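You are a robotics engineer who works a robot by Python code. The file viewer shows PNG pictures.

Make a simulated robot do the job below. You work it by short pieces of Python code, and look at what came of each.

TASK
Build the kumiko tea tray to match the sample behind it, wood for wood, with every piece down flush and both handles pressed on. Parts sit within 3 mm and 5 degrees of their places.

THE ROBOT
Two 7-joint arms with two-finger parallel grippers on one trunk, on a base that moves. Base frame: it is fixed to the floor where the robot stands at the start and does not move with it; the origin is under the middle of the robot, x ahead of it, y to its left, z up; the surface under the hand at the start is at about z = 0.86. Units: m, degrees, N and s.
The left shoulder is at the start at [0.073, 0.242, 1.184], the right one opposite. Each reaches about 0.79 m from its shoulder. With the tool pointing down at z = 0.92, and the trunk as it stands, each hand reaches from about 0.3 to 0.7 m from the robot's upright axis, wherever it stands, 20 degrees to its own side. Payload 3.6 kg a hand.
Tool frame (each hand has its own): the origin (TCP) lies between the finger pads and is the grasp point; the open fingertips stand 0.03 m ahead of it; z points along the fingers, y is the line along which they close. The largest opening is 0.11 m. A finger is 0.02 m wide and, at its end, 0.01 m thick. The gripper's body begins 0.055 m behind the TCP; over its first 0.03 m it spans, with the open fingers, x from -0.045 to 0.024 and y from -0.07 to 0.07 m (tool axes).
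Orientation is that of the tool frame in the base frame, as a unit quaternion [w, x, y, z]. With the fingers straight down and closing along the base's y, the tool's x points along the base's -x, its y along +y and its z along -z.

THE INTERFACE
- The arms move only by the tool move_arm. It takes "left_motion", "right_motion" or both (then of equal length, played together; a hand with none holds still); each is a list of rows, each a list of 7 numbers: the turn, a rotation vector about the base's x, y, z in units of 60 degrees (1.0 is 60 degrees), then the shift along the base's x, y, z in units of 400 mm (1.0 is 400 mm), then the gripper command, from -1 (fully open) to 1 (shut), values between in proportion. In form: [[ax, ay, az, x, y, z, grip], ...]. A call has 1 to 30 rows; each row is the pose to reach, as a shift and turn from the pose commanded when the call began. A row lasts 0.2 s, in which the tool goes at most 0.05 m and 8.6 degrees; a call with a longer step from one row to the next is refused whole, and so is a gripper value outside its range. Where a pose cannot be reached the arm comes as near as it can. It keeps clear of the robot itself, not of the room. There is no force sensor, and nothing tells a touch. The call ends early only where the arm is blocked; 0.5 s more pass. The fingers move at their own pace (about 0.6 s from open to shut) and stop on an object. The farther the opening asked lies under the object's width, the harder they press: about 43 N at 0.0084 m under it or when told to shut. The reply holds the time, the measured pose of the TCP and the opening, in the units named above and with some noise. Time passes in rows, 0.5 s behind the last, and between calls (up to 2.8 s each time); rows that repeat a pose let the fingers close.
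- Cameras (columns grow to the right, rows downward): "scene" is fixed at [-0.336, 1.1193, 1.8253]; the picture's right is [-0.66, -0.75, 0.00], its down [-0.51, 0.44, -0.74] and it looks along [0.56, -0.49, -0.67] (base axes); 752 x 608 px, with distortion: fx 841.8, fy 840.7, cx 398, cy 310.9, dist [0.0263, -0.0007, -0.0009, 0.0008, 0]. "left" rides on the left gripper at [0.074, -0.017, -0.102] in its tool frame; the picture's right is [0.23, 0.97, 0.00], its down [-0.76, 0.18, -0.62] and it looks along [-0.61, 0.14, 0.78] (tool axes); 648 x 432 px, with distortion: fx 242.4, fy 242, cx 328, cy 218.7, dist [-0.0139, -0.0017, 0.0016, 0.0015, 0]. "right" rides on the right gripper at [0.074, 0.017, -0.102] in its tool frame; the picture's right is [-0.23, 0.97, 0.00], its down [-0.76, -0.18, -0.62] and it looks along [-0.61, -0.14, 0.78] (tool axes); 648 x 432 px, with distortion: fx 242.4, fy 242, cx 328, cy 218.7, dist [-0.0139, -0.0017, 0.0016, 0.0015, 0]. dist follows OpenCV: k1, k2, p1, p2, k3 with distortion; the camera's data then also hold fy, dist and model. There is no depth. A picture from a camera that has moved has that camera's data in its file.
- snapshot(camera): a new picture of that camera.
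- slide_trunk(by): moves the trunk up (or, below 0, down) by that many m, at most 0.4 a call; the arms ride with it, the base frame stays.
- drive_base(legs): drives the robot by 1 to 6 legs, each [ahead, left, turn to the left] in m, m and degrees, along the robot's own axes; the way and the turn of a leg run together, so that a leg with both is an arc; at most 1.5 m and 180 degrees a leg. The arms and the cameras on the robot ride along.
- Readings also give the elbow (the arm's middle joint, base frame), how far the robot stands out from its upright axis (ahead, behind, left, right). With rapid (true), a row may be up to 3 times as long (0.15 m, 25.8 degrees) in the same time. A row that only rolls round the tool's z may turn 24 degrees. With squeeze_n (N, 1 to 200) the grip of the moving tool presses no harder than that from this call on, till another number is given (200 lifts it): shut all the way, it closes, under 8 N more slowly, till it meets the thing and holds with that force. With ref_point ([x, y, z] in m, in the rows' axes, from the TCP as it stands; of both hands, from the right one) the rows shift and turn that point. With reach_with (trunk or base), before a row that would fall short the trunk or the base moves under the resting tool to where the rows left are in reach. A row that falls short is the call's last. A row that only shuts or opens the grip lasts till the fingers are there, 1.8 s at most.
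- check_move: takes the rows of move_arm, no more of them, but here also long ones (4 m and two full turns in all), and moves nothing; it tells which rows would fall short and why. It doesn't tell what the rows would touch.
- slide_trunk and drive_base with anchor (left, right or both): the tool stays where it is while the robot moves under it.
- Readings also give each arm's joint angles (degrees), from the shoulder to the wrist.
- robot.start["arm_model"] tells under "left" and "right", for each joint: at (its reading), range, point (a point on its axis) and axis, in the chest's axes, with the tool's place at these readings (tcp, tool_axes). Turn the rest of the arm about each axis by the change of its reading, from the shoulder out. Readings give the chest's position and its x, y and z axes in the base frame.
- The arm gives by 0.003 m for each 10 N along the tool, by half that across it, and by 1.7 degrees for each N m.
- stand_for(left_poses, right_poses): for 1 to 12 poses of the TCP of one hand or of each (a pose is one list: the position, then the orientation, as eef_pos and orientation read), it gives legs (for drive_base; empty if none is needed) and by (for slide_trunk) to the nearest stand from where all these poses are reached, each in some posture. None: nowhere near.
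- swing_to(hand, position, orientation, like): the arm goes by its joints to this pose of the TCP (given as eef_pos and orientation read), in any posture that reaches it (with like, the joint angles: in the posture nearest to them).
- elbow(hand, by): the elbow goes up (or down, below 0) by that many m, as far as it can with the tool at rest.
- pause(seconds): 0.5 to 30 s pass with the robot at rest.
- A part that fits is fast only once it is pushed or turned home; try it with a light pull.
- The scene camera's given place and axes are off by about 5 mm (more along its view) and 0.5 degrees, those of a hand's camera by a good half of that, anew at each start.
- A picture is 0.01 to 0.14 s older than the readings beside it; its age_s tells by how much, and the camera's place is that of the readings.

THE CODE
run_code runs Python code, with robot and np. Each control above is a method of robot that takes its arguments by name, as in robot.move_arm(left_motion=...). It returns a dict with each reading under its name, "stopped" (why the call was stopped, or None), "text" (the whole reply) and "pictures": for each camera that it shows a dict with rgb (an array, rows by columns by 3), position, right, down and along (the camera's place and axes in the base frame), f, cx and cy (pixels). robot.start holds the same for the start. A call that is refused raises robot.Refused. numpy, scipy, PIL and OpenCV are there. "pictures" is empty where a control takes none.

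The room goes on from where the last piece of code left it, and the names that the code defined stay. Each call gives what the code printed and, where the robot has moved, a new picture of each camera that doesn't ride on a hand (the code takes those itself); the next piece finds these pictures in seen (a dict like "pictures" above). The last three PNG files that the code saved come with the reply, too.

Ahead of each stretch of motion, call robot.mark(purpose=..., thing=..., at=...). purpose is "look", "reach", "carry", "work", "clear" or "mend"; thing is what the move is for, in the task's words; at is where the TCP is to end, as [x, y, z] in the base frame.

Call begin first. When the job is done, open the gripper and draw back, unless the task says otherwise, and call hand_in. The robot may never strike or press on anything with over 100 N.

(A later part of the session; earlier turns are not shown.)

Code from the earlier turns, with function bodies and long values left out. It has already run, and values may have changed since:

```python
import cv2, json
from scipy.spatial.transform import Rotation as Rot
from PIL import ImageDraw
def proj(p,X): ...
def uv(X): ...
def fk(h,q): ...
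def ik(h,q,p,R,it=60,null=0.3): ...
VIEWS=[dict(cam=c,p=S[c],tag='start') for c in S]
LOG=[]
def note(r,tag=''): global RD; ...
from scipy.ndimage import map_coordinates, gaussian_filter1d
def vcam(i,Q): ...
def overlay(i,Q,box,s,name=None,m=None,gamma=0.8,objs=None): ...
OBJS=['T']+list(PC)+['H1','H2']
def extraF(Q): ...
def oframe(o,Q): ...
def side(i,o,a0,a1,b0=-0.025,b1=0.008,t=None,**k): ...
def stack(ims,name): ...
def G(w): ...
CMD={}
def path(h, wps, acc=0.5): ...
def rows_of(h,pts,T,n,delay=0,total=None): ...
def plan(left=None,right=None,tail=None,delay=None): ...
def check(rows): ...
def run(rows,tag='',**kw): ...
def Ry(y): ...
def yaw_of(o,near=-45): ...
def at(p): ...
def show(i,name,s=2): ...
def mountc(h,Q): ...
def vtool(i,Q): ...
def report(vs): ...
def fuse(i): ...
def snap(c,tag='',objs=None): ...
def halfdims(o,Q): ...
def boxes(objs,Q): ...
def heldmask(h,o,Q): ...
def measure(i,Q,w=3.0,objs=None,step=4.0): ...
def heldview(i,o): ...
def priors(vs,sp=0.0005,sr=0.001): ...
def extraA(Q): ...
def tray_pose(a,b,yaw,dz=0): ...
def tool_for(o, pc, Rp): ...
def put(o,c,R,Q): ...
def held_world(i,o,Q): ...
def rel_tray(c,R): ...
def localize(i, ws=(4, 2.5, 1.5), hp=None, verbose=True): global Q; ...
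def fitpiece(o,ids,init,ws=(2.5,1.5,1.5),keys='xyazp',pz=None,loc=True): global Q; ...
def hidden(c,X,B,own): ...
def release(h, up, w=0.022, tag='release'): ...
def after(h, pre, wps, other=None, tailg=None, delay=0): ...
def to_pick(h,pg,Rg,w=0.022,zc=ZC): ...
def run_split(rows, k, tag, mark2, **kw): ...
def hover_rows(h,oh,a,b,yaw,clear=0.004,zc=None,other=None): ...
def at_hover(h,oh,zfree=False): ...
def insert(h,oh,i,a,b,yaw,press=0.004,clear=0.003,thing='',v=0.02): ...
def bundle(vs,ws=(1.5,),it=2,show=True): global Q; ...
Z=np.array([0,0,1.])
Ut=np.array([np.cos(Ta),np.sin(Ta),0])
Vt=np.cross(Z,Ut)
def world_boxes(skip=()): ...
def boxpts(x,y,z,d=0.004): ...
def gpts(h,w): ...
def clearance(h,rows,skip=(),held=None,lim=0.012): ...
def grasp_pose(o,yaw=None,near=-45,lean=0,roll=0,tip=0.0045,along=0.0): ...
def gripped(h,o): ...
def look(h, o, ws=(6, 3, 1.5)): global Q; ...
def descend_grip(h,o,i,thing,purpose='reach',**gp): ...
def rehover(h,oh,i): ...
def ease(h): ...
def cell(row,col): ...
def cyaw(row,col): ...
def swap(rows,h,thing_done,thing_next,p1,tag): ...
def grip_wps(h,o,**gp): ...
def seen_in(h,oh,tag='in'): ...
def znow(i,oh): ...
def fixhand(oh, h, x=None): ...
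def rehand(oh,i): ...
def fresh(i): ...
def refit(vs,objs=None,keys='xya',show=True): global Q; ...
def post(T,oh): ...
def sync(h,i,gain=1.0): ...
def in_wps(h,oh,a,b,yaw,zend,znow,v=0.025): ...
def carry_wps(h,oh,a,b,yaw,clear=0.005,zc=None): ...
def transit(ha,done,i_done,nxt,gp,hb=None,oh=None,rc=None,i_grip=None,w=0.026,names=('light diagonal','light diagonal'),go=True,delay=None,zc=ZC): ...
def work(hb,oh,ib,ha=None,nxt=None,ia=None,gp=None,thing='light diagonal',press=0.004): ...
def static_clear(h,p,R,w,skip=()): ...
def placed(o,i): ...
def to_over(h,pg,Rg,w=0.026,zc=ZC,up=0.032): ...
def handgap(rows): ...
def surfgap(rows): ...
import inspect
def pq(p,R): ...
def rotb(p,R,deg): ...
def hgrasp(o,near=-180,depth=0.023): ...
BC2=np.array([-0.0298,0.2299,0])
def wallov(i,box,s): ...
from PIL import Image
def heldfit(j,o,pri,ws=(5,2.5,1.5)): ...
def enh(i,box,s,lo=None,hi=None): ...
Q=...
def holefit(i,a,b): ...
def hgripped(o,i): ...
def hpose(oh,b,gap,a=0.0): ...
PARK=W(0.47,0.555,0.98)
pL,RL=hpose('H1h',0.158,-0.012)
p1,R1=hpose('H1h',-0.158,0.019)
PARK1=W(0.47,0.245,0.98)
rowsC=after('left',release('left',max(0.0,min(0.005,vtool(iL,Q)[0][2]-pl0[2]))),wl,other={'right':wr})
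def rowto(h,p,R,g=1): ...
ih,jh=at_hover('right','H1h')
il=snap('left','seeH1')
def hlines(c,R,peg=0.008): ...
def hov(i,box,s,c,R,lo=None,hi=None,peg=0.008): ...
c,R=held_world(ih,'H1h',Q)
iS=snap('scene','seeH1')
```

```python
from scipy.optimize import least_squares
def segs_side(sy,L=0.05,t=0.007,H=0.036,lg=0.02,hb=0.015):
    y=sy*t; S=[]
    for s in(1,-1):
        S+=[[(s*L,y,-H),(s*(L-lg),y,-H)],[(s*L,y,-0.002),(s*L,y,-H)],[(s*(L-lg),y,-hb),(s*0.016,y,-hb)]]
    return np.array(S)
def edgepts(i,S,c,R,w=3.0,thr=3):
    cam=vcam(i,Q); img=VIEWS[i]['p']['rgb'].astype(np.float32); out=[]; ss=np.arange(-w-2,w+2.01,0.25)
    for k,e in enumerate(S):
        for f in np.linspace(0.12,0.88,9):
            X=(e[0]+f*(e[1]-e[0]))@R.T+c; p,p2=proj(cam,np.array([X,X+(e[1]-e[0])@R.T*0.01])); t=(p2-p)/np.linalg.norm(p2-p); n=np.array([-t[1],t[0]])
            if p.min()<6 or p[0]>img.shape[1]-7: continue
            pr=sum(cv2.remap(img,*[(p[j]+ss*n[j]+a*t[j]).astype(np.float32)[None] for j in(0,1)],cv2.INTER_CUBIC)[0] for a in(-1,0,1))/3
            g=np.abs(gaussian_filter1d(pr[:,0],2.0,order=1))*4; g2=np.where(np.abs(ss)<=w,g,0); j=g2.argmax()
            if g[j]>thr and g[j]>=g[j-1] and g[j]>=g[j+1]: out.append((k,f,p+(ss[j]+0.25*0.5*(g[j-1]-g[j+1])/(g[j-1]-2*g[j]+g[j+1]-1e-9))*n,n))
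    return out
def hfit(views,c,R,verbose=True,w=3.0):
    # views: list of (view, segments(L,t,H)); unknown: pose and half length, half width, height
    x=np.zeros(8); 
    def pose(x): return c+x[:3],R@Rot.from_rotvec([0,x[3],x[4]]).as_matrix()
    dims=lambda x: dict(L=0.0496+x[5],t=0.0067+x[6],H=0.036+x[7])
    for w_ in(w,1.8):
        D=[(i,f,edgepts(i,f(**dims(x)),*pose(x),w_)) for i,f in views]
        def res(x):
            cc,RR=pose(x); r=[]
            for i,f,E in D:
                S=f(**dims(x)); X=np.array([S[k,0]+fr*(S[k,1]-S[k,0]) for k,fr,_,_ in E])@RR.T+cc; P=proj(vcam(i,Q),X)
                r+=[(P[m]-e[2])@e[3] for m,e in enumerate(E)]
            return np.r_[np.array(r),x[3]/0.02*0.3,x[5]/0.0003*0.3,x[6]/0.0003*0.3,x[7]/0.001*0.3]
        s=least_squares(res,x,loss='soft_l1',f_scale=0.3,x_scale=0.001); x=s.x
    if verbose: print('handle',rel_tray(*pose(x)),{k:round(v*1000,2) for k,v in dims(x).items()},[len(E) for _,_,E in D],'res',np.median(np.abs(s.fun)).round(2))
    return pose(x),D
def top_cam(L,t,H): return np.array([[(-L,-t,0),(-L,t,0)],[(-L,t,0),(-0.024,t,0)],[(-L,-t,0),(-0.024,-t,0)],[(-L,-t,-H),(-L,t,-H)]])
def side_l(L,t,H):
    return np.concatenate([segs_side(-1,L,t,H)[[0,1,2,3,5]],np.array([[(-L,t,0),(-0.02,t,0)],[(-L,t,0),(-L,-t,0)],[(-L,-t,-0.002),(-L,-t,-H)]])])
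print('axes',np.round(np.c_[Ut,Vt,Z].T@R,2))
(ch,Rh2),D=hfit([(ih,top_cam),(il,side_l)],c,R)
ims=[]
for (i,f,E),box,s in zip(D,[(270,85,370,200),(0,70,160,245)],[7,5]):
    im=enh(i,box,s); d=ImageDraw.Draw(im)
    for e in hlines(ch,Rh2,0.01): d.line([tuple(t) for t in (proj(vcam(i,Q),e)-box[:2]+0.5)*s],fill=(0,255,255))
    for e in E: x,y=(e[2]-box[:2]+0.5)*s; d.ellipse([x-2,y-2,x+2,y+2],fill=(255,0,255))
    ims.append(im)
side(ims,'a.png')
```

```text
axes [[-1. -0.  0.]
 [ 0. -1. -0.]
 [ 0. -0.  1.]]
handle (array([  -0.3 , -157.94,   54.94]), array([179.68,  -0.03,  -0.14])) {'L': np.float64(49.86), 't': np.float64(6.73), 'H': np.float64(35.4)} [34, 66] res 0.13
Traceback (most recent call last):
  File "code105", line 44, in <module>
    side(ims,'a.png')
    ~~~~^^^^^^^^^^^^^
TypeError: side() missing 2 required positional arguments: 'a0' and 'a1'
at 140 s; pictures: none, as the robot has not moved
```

```python
Q['H1h.z']=-0.0055; Q['H1h.x']=0.00275; Q['H1h.y']=0.; Q['H1h.a']=-0.001; Q['H1h.p']=np.radians(-0.1)
print(rel_tray(*held_world(ih,'H1h',Q)))
sync('right',ih,0.85)
def press_wps(oh,b,over):
    pa,Ra=hpose(oh,b,0.0135); pm,_=hpose(oh,b,0.008); pb,_=hpose(oh,b,-over)
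    return [dict(p=pa,R=Ra,v=0.02,r=0.0004),dict(p=pm,v=0.015,r=0.0004),dict(p=pb,v=0.025)],pb
wr,pb=press_wps('H1h',-0.158,0.0075)
rows=plan(right=wr); r=check(rows); print(np.round(rows['right'][:,3:6]*400,2))
robot.mark(purpose='work',thing='handle',at=at(pb)); r=run(rows,'pressH1')
def hsee(oh,boxl=(0,70,160,245),sidef=None):
    ih,jh=seen_in('right',oh); il=snap('left','see'+oh); localize(il)
    c,R=held_world(ih,oh,Q); (ch,Rh2),D=hfit([(ih,top_cam),(il,sidef or side_l)],c,R)
    a=enh(il,boxl,5); b=a.copy(); d=ImageDraw.Draw(b)
    for e in hlines(ch,Rh2,0.0): d.line([tuple(t) for t in (proj(vcam(il,Q),e)-boxl[:2]+0.5)*5],fill=(0,255,255))
    stack([Image.fromarray(np.hstack([np.array(a),np.array(b)])),overlay(ih,Q,(160,30,480,220),4,None)],'a.png'); print(ih,il); return ih,il
ih,il=hsee('H1h',(0,50,170,235))
```

```text
(array([  -0.42, -157.95,   54.63]), array([179.77,  -0.07,  -0.14]))
sync right [-0.33 -0.08 -0.87] [ 0.1   0.16 -0.17] 0.85
check: 7 rows; every row is in reach
[[  0.24   0.06  -3.57]
 [  0.35   0.09  -6.68]
 [  0.35   0.09  -9.36]
 [  0.35   0.09 -12.95]
 [  0.35   0.09 -17.42]
 [  0.35   0.09 -21.89]
 [  0.35   0.09 -26.26]]
pressH1 right t 141.6 uvz [0.4155 0.0602] 0.9271 err mm [-0.9  0.7  7.1] deg [-0.01 -0.02 -0.18] w 0.0132 q [  92.   27.  -96.  115. -130.  102.   42.]
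loc {168: (1127, 0.14), 169: (25, 0.16)} dv [ 1.  -0.9 -0.3  0.1 -1.5 -0.8] sd [0.07 0.09 0.05 0.43 0.31 0.26] {'H1h.x': 2.6, 'H1h.y': 0.0, 'H1h.a': -0.27}
piece rel tray (array([   0.24, -158.04,   35.52]), array([179.87,   0.09,  -0.09]))
loc {170: (1267, 0.15)} dv [ 1.3  0.7  0.6  1.3  0.4 -0.9] sd [0.11 0.13 0.07 0.66 0.42 0.28] {}
handle (array([   0.28, -157.59,   36.08]), array([179.14,  -0.35,  -0.08])) {'L': np.float64(49.69), 't': np.float64(6.76), 'H': np.float64(34.47)} [36, 72] res 0.2
168 170
at 142 s; pictures: scene, a.png
```

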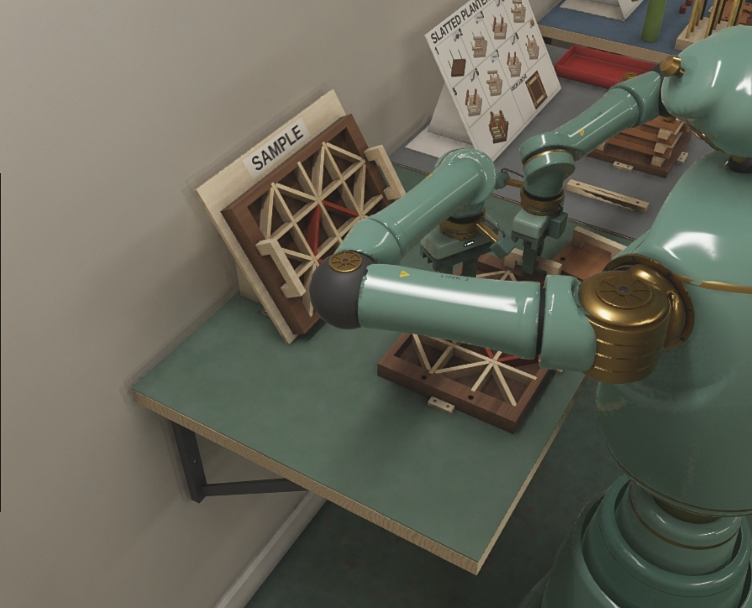

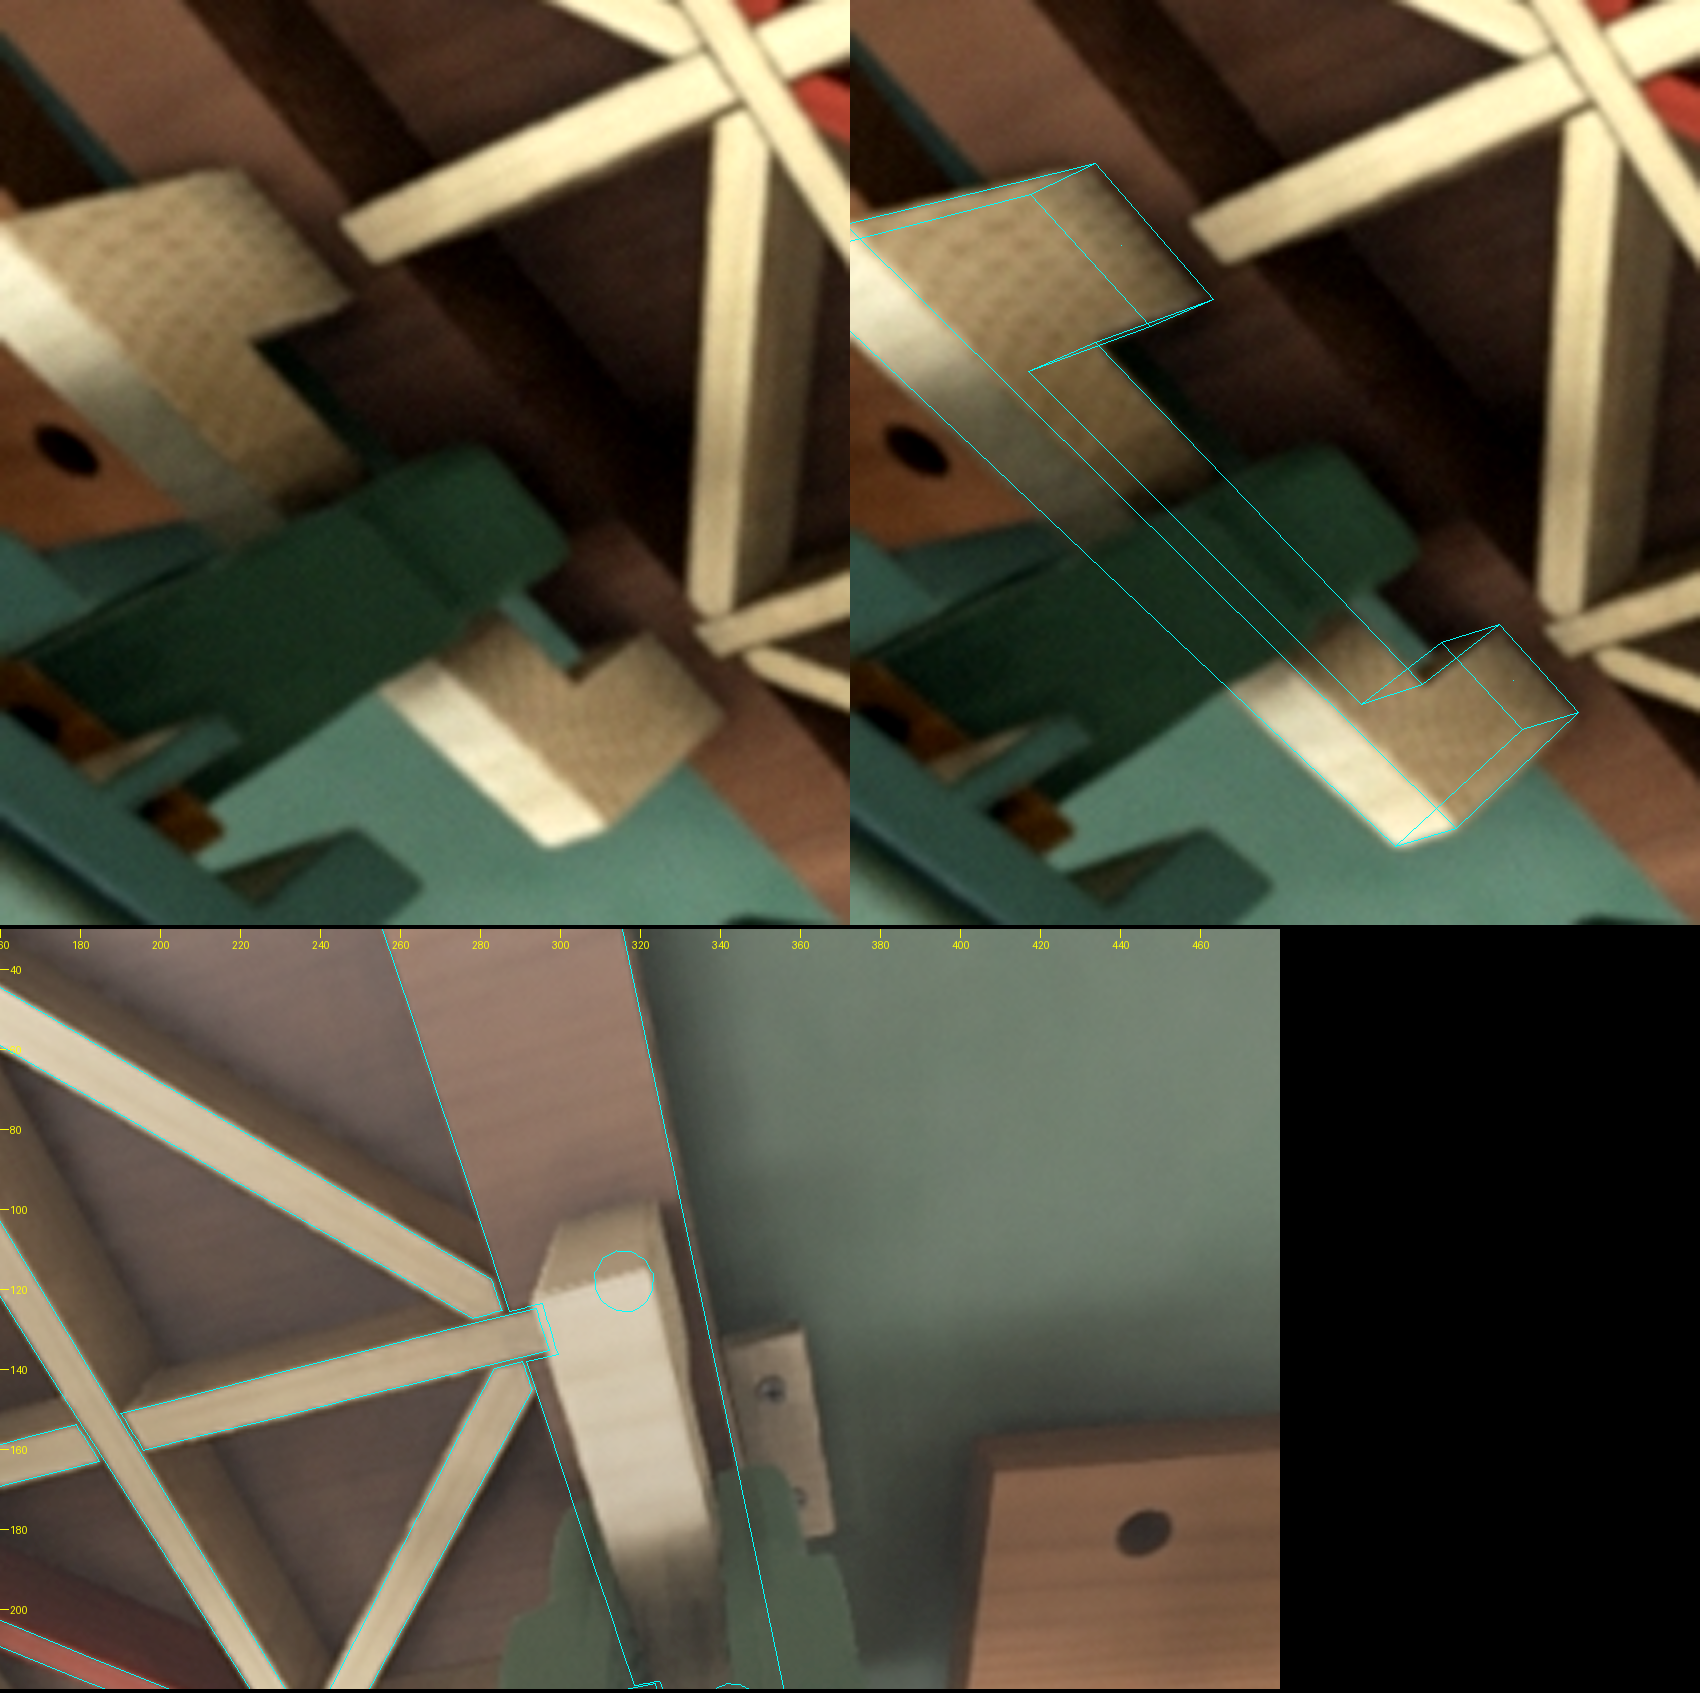

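```python
zp=vtool(ih,Q)[0][2]; up=zp-CMD['right']['p'][2]; print('overtravel',up); ihp,ilp=ih,il
def pull(up,extra=0.0035):
    rows={'right':np.array([[0,0,0,0,0,z/0.4,1] for z in(up*0.7,up+extra*0.5,up+extra)])}
    robot.mark(purpose='work',thing='handle',at=at(CMD['right']['p']+Z*(up+extra))); return run(rows,'pull')
r=pull(up)
ih,il=hsee('H1h',(0,50,170,235))
print('camera z by readings',VIEWS[ihp]['pp']['position'][2],VIEWS[ih]['pp']['position'][2])
```

```text
overtravel 0.00702708856445422
pull right t 142.6 uvz [0.4163 0.058 ] 0.9301 err mm [ 0.5 -1.1 -0.4] deg [-0.33 -0.19 -0.07] w 0.0132 q [  93.   27.  -96.  115. -130.  103.   42.]
loc {171: (1100, 0.15), 172: (25, 0.12)} dv [ 0.1 -2.1  2.2 -3.1 -6.2 -4.7] sd [0.08 0.09 0.09 0.47 0.44 0.31] {'H1h.x': 2.6, 'H1h.y': -0.02, 'H1h.a': -0.17}
piece rel tray (array([   0.37, -158.06,   35.99]), array([179.88,  -0.03,  -0.12]))
loc {173: (1273, 0.15)} dv [0.2 0.2 1.1 3.1 4.1 4.1] sd [0.11 0.13 0.07 0.66 0.42 0.28] {}
handle (array([   0.37, -157.47,   36.39]), array([179.  ,  -0.54,  -0.12])) {'L': np.float64(49.63), 't': np.float64(6.78), 'H': np.float64(34.55)} [36, 71] res 0.24
171 173
camera z by readings 1.0296141463242823 1.0326066672544771
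at 143 s; pictures: scene, a.png
```

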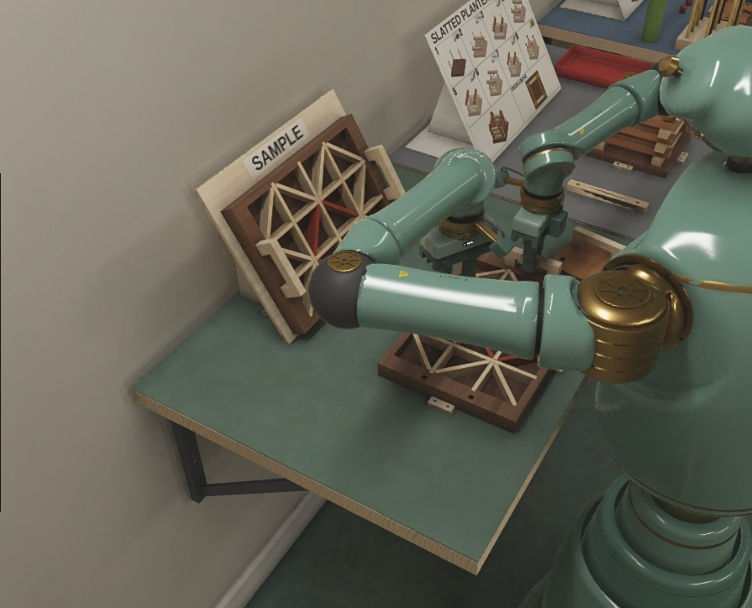

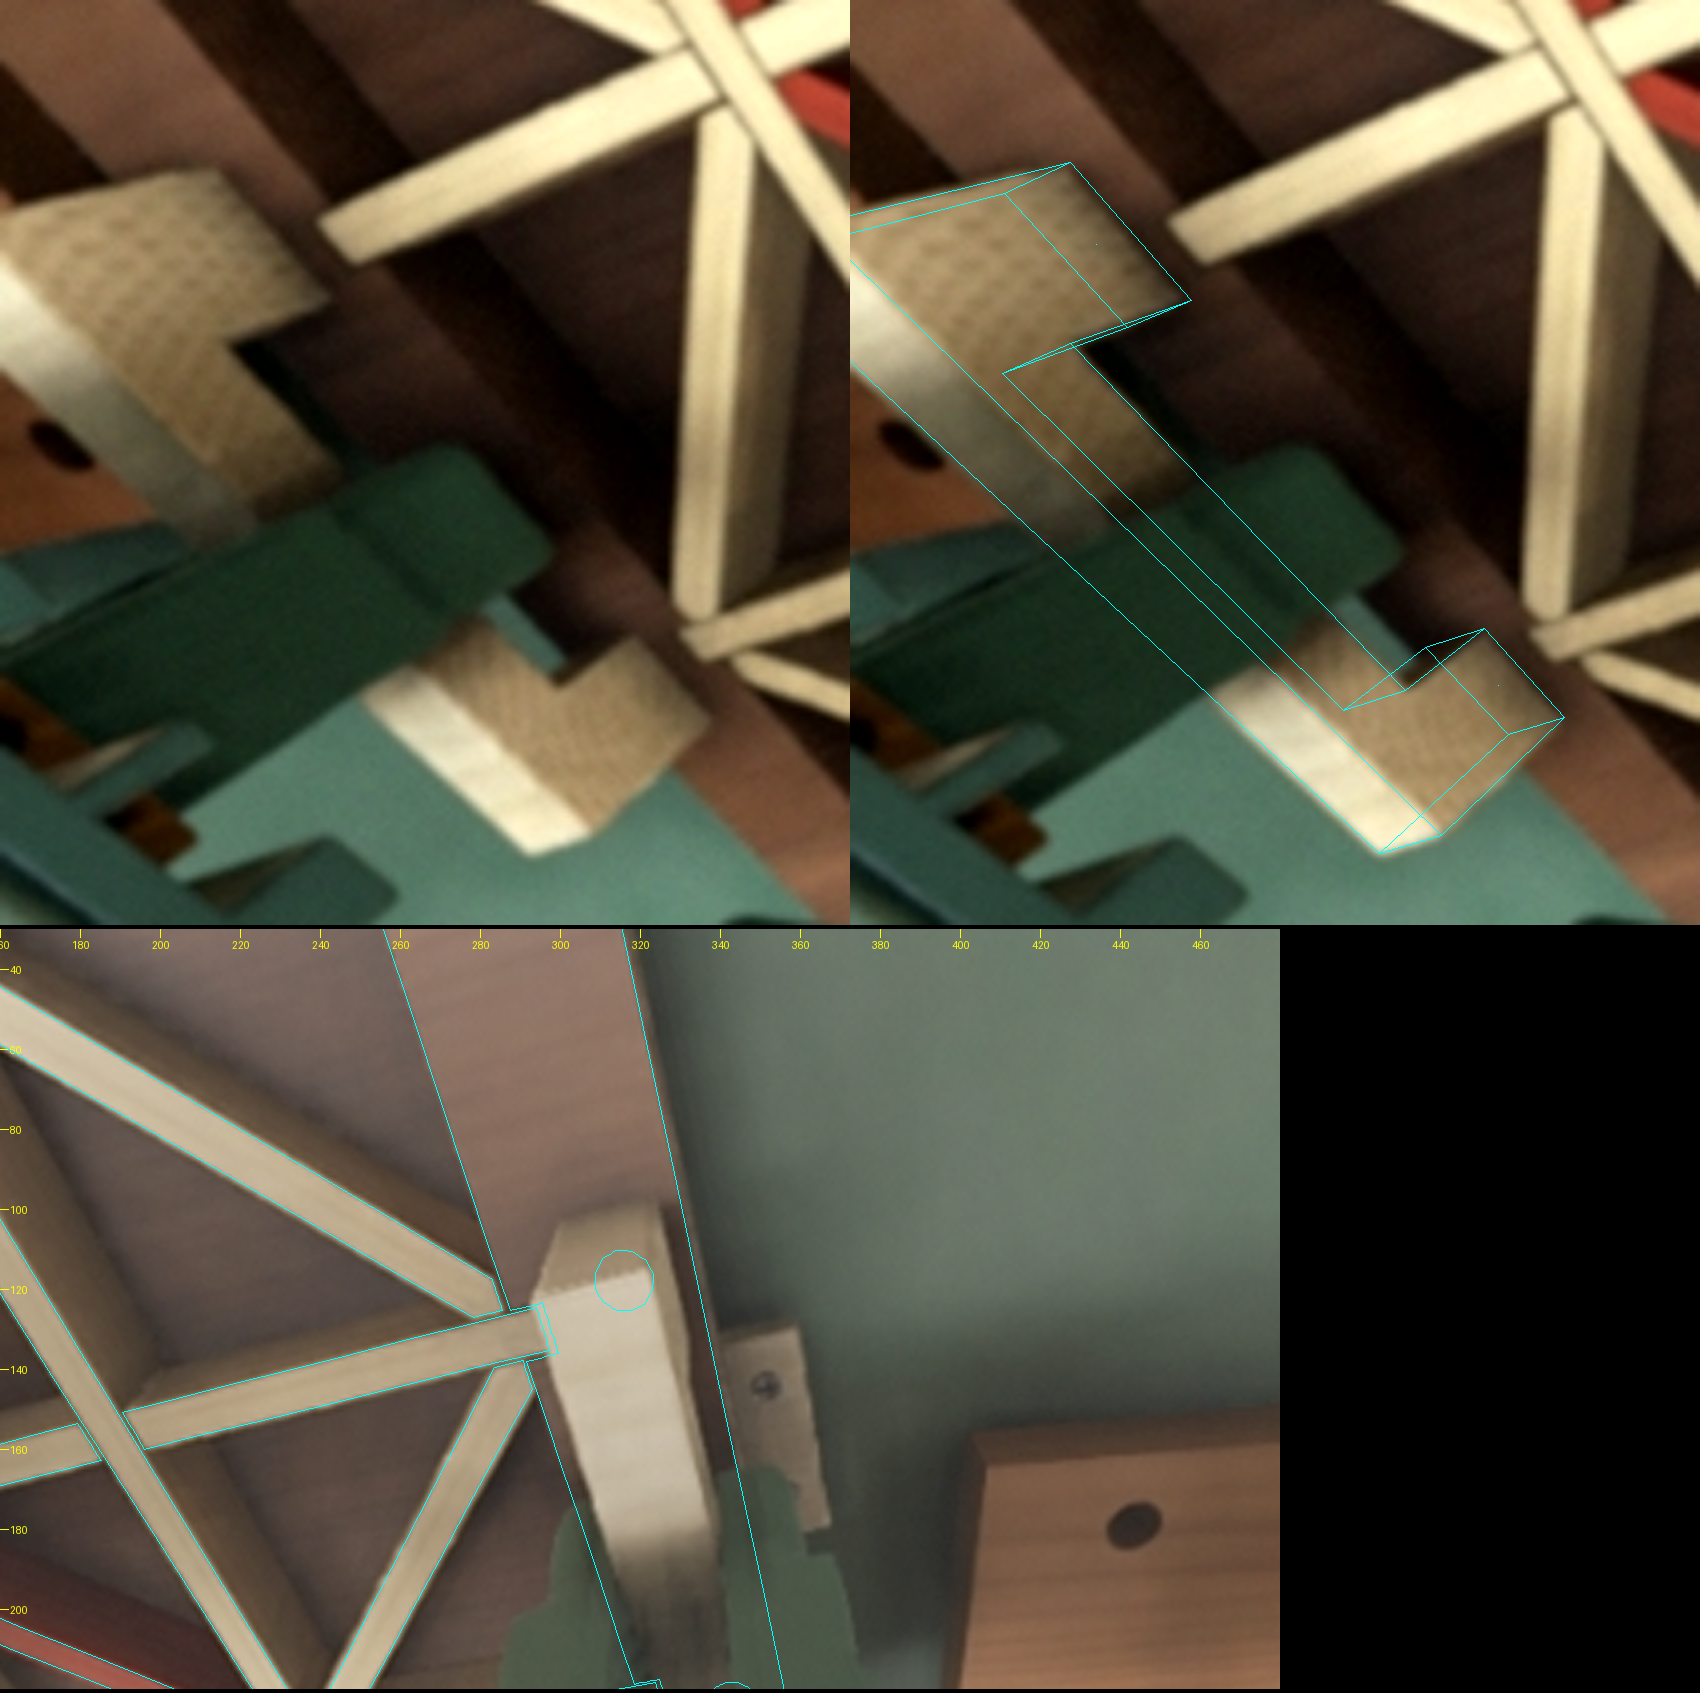

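```python
put('H1p',*tray_pose(0,-0.158,0,0.036),Q); OBJS.append('H1p')
def setdown(dz=0.0045,w=0.032):
    return np.array([[0,0,0,0,0,-dz*0.6/0.4,1],[0,0,0,0,0,-dz/0.4,1],[0,0,0,0,0,-dz/0.4,G(w)]])
ph,Rh_=hgrasp('H2'); p0=CMD['right']['p']
wr=[dict(p=np.r_[p0[:2],0.972],v=0.15,r=0.015),dict(p=np.r_[ph[:2],0.972],R=Rh_,r=0.025),dict(p=ph+Z*0.036,v=0.08)]
pre=setdown(); rows=after('right',pre,wr)
r=check(rows); clearance('right',rows,lim=0.02); print(np.round(rows['right'][:,3:6]*400,1)); assert 'every row is in reach' in r['text']
robot.mark(purpose='clear',thing='handle',at=at(np.r_[p0[:2],0.972])); run({'right':rows['right'][:3]},'relH1')
b=rows['right'][3:].copy(); b[:,3:6]-=rows['right'][2,3:6]
robot.mark(purpose='reach',thing='handle',at=at(ph)); run({'right':b},'toH2')
i2,ok=look('right','H2'); il=snap('left','afterH1'); localize(il)
stack([overlay(i2,Q,(0,0,560,270),2.2,None),overlay(il,Q,(0,0,560,280),2.2,None)],'a.png'); print(i2,il)
```

```text
check: 10 rows; every row is in reach
clear right {'rim': 10.0, 'H1p': -3.6, 'Whp': 11.7, 'H2': 16.3}
[[   0.     0.    -2.7]
 [   0.     0.    -4.5]
 [   0.     0.    -4.5]
 [   0.     0.     7.8]
 [  -0.3   -1.5   34.5]
 [  -7.8  -33.5   41.5]
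 [ -17.7  -75.8   41.5]
 [ -27.2 -116.5   41.5]
 [ -33.  -141.6   33.3]
 [ -33.5 -143.4   22.3]]
relH1 right t 143.8 uvz [0.414 0.058] 0.9271 err mm [-1.7 -1.8  1.1] deg [-0.13 -0.04 -0.3 ] w 0.0322 q [  93.   27.  -96.  115. -130.  102.   42.]
toH2 right t 145.7 uvz [ 0.3346 -0.0656] 0.9557 err mm [-3.8 -1.   2.9] deg [-0.1  -0.12 -0.04] w 0.0322 q [  96.   57.  -95.  135. -129.  104.   39.]
loc {174: (752, 0.12)} dv [-1.2 -1.4 -0.8  0.7  1.6 -0.8] sd [0.16 0.19 0.2  0.62 0.55 0.45] {}
H2 moved mm [ 0.47 -0.17] deg 0.05 n 70 res 0.1
loc {175: (1346, 0.17)} dv [ 1.9  0.7  0.1  1.2 -0.5 -1.6] sd [0.1  0.13 0.07 0.64 0.39 0.26] {}
174 175
at 146 s; pictures: scene, a.png
```

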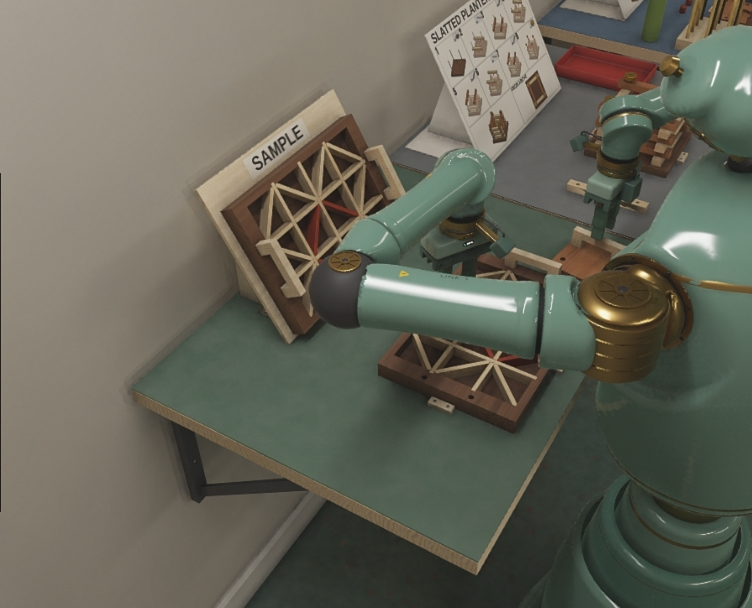

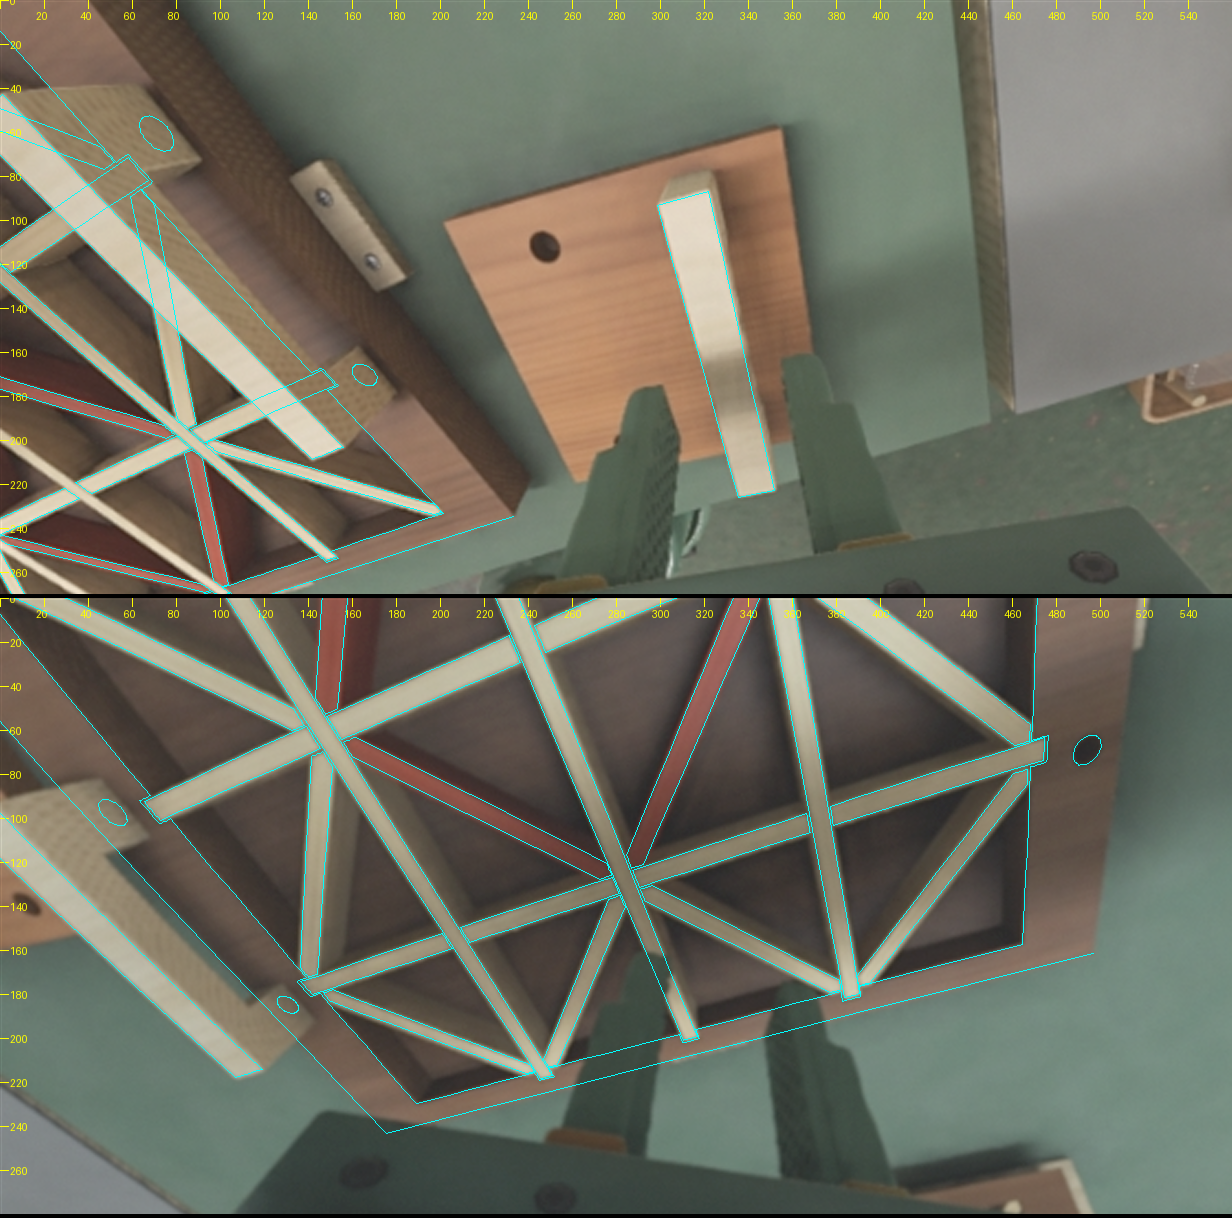

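```python
sync('right',i2,0.7); ph,Rh_=hgrasp('H2'); p0=CMD['right']['p']
rows=plan(right=[dict(p=np.r_[ph[:2],p0[2]-0.013],R=Rh_,v=0.06,r=0.004),dict(p=ph,v=0.07)],tail={'right':1.0})
r=check(rows); assert 'every row is in reach' in r['text']
robot.mark(purpose='reach',thing='handle',at=at(ph)); run(rows,'gripH2')
iH=snap('right','gripH2'); VIEWS[iH]['skip']=('H2',); localize(iH); VIEWS[iH]['skip']=()
jH=hgripped('H2',iH)
Q2,m=heldfit(jH,'H2h',{'H2h.x':(Q['H2h.x'],0.003),'H2h.y':(0,0.001),'H2h.a':(0,0.01)})
stack([overlay(iH,Q,(0,20,460,260),2.3,None),overlay(jH,Q2,(260,80,400,200),6,None,m)],'a.png'); print(iH)
```

```text
sync right [-1.71 -0.1   2.01] [-0.16 -0.14  0.12] 0.7
check: 5 rows; every row is in reach
gripH2 right t 147.3 uvz [ 0.3385 -0.0671] 0.915 err mm [ 0.3 -1.1 -1.8] deg [ 0.25 -0.21 -0.04] w 0.0131 q [  90.   56.  -98.  133. -134.   99.   41.]
loc {176: (503, 0.12)} dv [-1.4 -0.1 -1.3  0.2  2.2 -0.7] sd [0.22 0.18 0.27 0.65 0.69 0.57] {}
as it stood [ 2.06 -0.45 -6.24] yaw -0.17547079679443225 pitch -0.3585519783783469
H2h 177 {'H2h.x': 1.47, 'H2h.y': -0.1, 'H2h.a': -1.92} {'H2h.x': 0.1, 'H2h.y': 0.13, 'H2h.a': 3.42} 28 0.08
176
at 147 s; pictures: scene, a.png
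```

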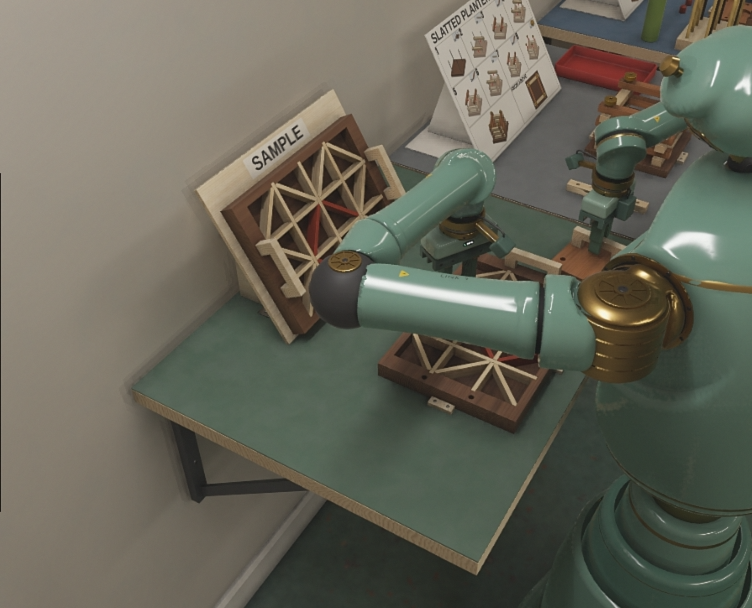

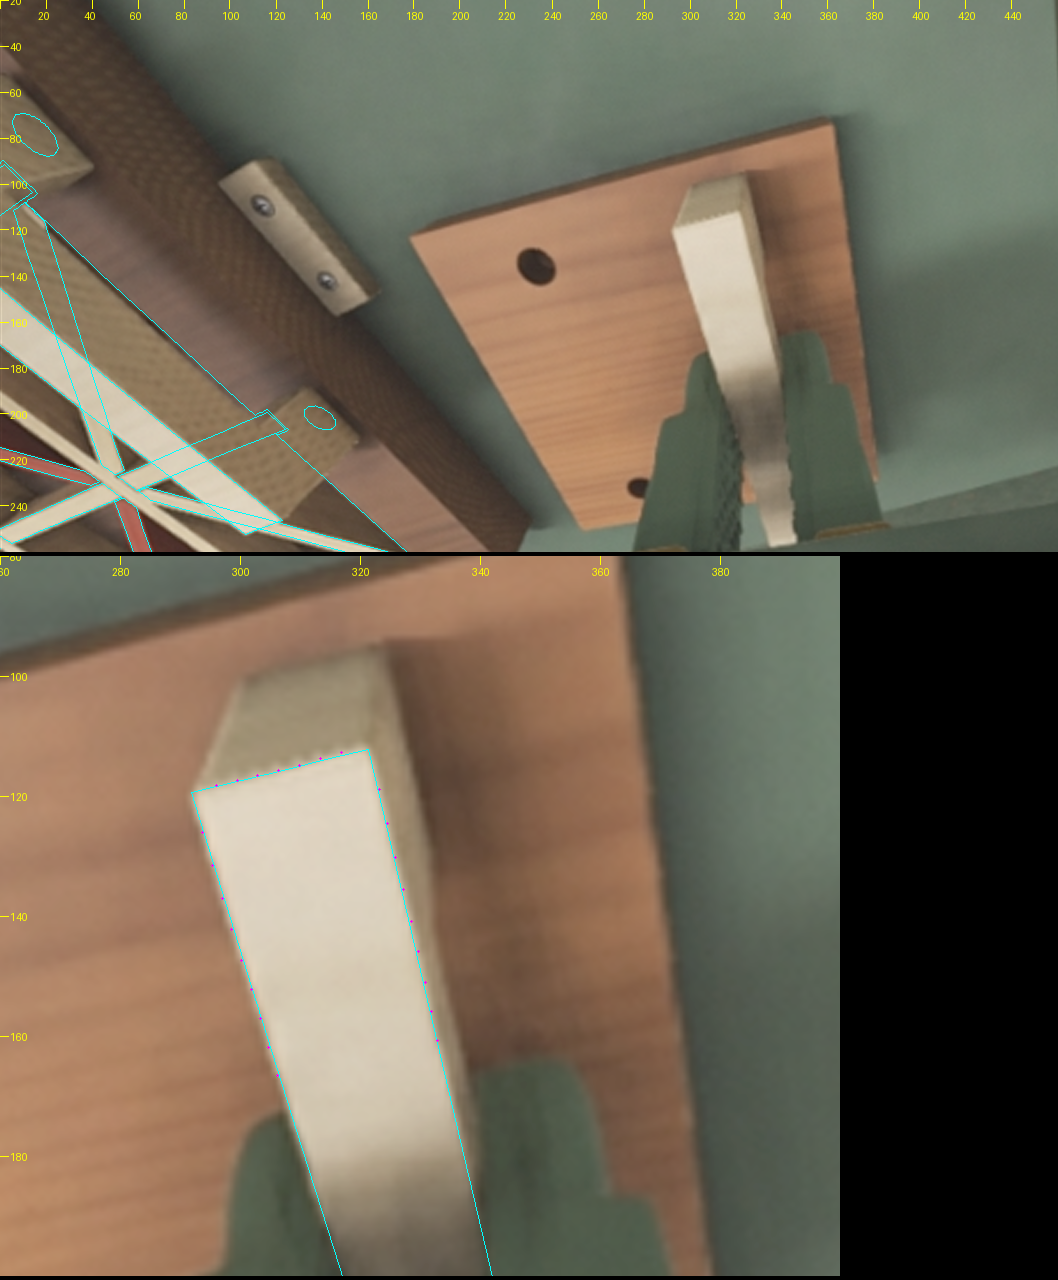

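```python
Q['H2h.z']=-0.0057; Q['H2h.p']=np.radians(-0.25); fixhand('H2h','right',0.0014)
sync('right',iH,0.4)
BC=BC2.copy(); TH=13.0
p1,R1=hpose('H2h',0.158,0.019); zc=0.992
pr,Rr=rotb(np.r_[p1[:2],0.975],R1,-TH); pl,Rl=rotb(PARK,Ry(-30),-TH); p0=CMD['right']['p']; print(uv(pr),uv(pl))
pm=p0+(pr-p0)*0.7
wr=[dict(p=p0+[0,0,0.018],v=0.06,r=0.002),dict(p=np.r_[p0[:2],zc],r=0.03,v=0.18),dict(p=np.r_[pm[:2],zc],r=0.05),dict(p=pr,R=Rr)]
rows=plan(left=[dict(p=pl,R=Rl)],right=wr,delay={'left':3})
r=check(rows); clearance('right',rows,held='H2h',lim=0.03); clearance('left',rows,lim=0.06); handgap(rows)
```

```text
sync right [ 2.07 -0.07 -0.75] [ 0.14 -0.34  0.18] 0.4
[0.4383 0.2884] [0.5328 0.4511]
check: 14 rows; every row is in reach
clear right {'table': 14.6, 'H1p': 28.5}
clear left {}
hand gap 0.188 surfaces 0.071
at 147 s; pictures: scene
```

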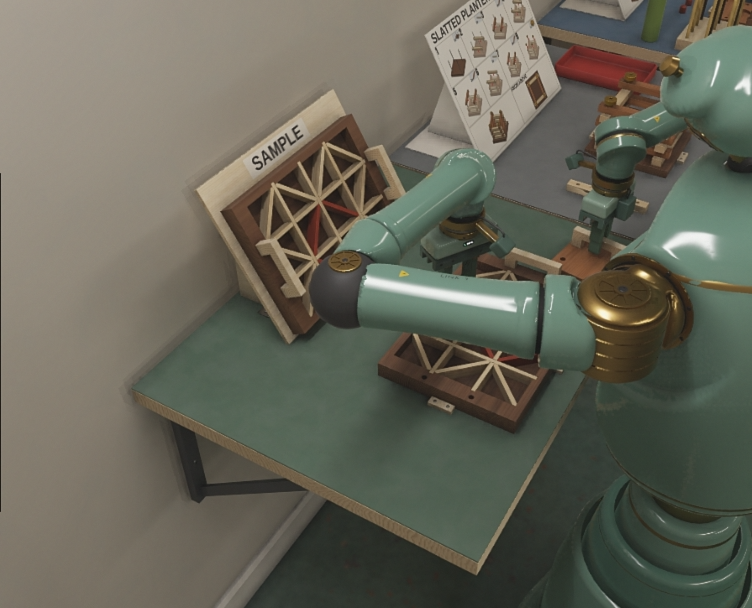

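```python
robot.mark(purpose='carry',thing='handle',at=at(p1)); r=run(rows,'carryH2')
assert not r['stopped']
iM=snap('right','overtray'); jM=heldview(iM,'H2h'); localize(iM,ws=(6,3,1.5),hp={'H2h.x':(Q['H2h.x'],0.001),'H2h.y':(0,0.0003),'H2h.a':(0,0.004)})
iN=snap('left','overtray'); localize(iN,ws=(6,3,1.5))
assert abs(Q['H2h.x']-0.0014)<0.001
b0=np.array(RD['robot x, y, heading'])
r=robot.drive_base(legs=[[0,0,TH]]); note(r,'turnback'); b1=np.array(r['robot x, y, heading']); print(b0,b1,r['stopped'])
M_=Rot.from_euler('z',b1[2]-b0[2],degrees=True).as_matrix()
for h in CMD: CMD[h]['p']=np.r_[b1[:2],0]+M_@(CMD[h]['p']-np.r_[b0[:2],0]); CMD[h]['R']=M_@CMD[h]['R']
LOG[-1][1]['cmd']={h:dict(CMD[h]) for h in CMD}
ih,jh=at_hover('right','H2h'); il=snap('left','seeH2'); localize(il,ws=(6,3,1.5))
put('Hx',*held_world(ih,'H2h',Q),Q)
stack([overlay(iM,Q,(0,0,648,270),1.9,None),overlay(ih,Q,(0,0,648,270),1.9,None),overlay(il,Q,(0,0,648,280),1.9,None,objs=VIEWS[il]['objs']+['Hx'])],'a.png'); print(iM,iN,ih,il)
```

```text
carryH2 left t 150.6 uvz [0.5344 0.4523] 0.9826 err mm [1.1 1.7 2.6] deg [ 0.11 -0.02  0.17] w 0.0297 q [  87.   72.  -79.  119.  124. -112.   55.]
carryH2 right t 150.6 uvz [0.4404 0.2872] 0.975 err mm [ 2.4 -0.5  0. ] deg [-0.13  0.01 -0.27] w 0.0131 q [  96.  -15.  -91.   81. -127.  108.   60.]
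loc {178: (1208, 0.14), 179: (30, 0.09)} dv [-0.9  0.2 -0.5 -1.3  0.6 -0.7] sd [0.1  0.13 0.07 0.62 0.37 0.29] {'H2h.x': 1.28, 'H2h.y': -0.04, 'H2h.a': -1.96}
loc {180: (751, 0.15)} dv [ 0.6 -1.2 -0.5 -0.2  0.8 -0.3] sd [0.13 0.18 0.19 0.61 0.61 0.52] {}
[-0.0298  0.2298  4.1   ] [-0.0314  0.2325 17.1   ] None
loc {181: (1034, 0.17), 182: (25, 0.09)} dv [-0.9  0.4  0.5 -0.6  0.2 -0.3] sd [0.11 0.15 0.13 0.67 0.53 0.36] {'H2h.x': 1.19, 'H2h.y': 0.02, 'H2h.a': -0.23}
piece rel tray (array([  3.71, 155.94,  83.6 ]), array([179.64,  -0.  ,   0.05]))
loc {183: (450, 0.12)} dv [ 0.  -0.7  0.4 -0.1  0.5 -0.1] sd [0.22 0.29 0.32 0.73 0.67 0.68] {}
178 180 181 183
at 152 s; pictures: scene, a.png
```

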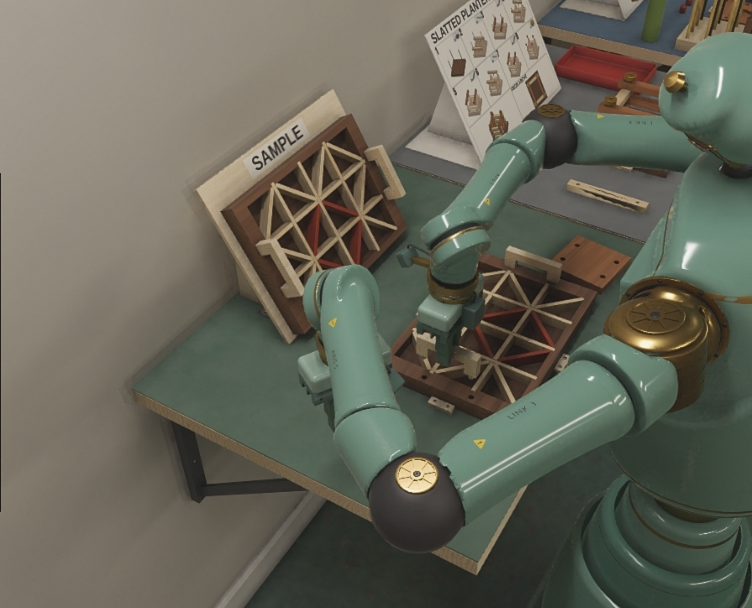

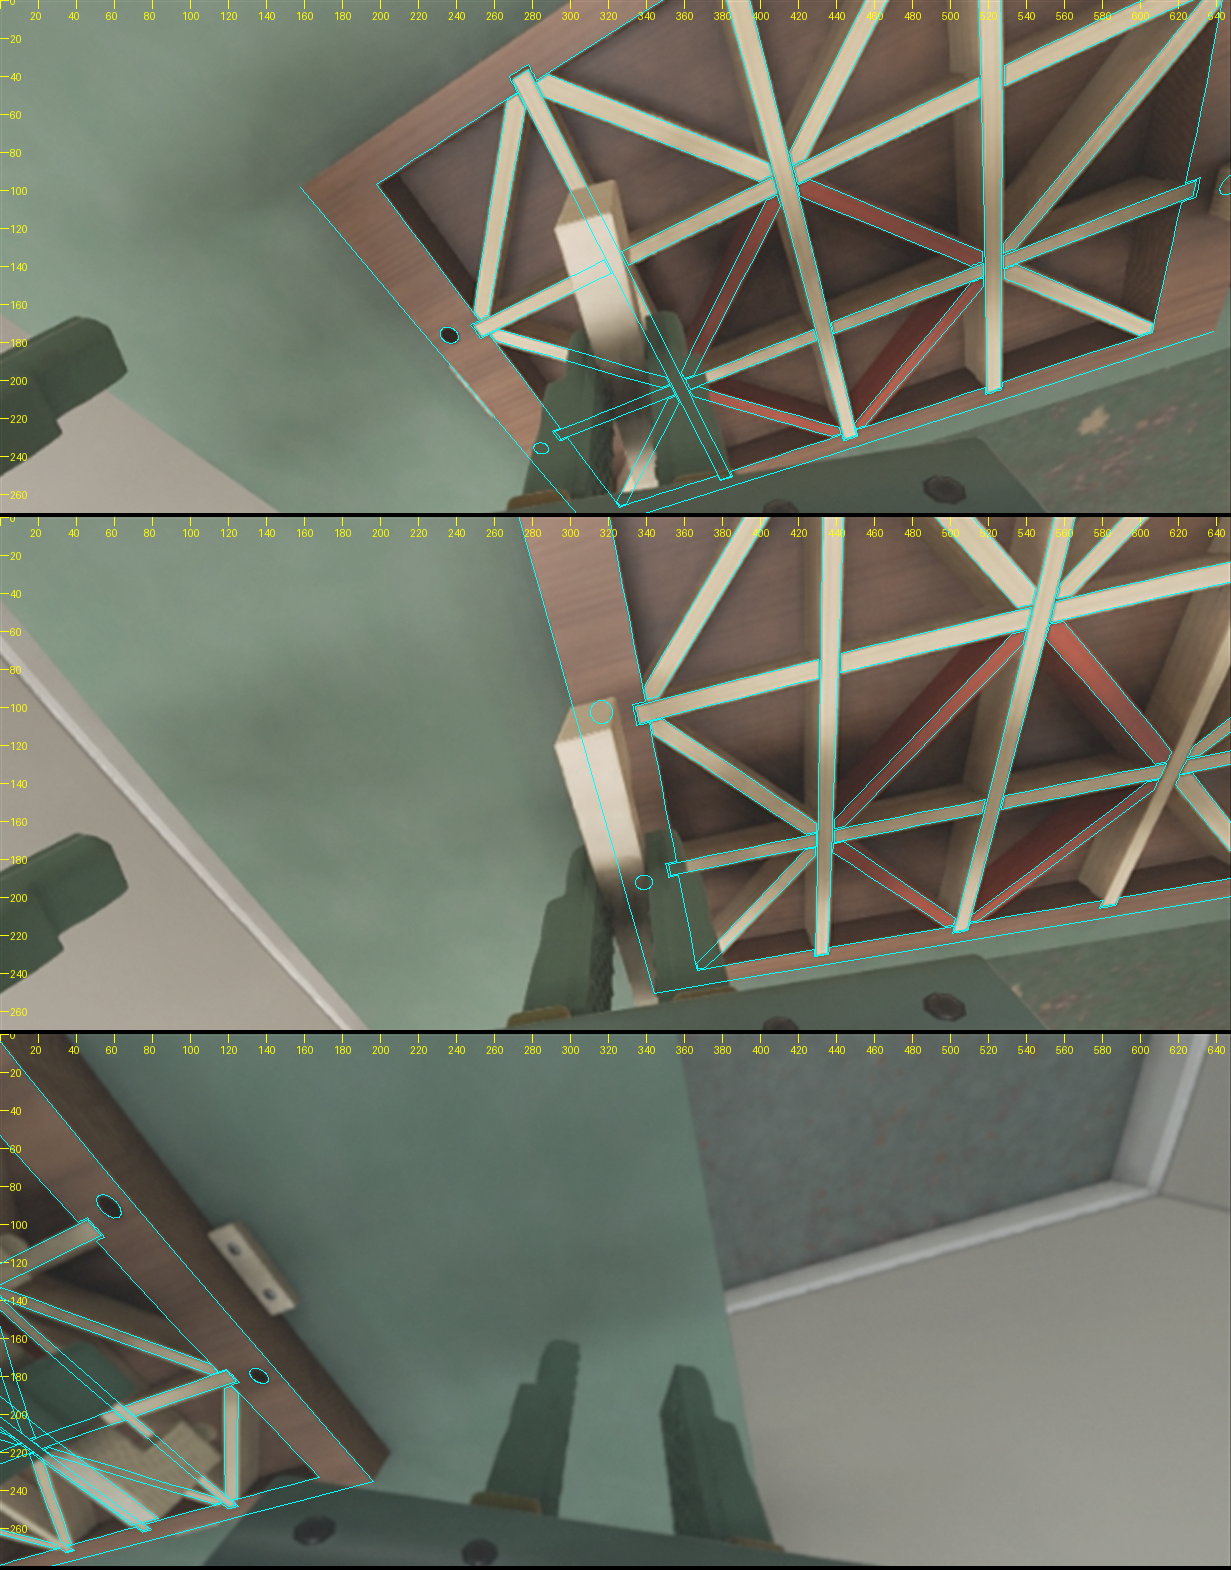

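```python
fixhand('H2h','right',0.0013); sync('right',ih,0.85)
p1,R1=hpose('H2h',0.158,0.017)
rows=plan(right=[dict(p=p1+[0,0,0.012],R=R1,v=0.07,r=0.002),dict(p=p1,v=0.03)]); r=check(rows); assert 'every row is in reach' in r['text']
robot.mark(purpose='carry',thing='handle',at=at(p1)); run(rows,'hoverH2')
ih,il=hsee('H2h',(0,60,170,245))
```

```text
sync right [ 5.59 -3.51  0.27] [-0.05 -0.01 -0.35] 0.85
check: 4 rows; every row is in reach
hoverH2 right t 153.0 uvz [0.4144 0.3767] 0.9445 err mm [-0.5  1.5 -0.2] deg [-0.16 -0.01 -0.47] w 0.0131 q [  93.  -16.  -94.   80. -128.  105.   62.]
loc {184: (953, 0.19), 185: (25, 0.11)} dv [ 0.3 -0.7  0.4  0.2 -0.2 -0.6] sd [0.09 0.12 0.12 0.66 0.53 0.35] {'H2h.x': 1.21, 'H2h.y': 0.08, 'H2h.a': -0.05}
piece rel tray (array([  0.43, 159.02,  52.1 ]), array([179.6 ,  -0.04,   0.08]))
loc {186: (342, 0.11)} dv [ 0.2 -0.7  0.4  0.4  0.4 -0.5] sd [0.27 0.34 0.41 0.81 0.85 0.78] {}
handle (array([  0.3 , 159.14,  52.09]), array([179.46,   0.01,   0.08])) {'L': np.float64(49.85), 't': np.float64(6.75), 'H': np.float64(34.75)} [30, 67] res 0.12
184 186
at 153 s; pictures: scene, a.png
```

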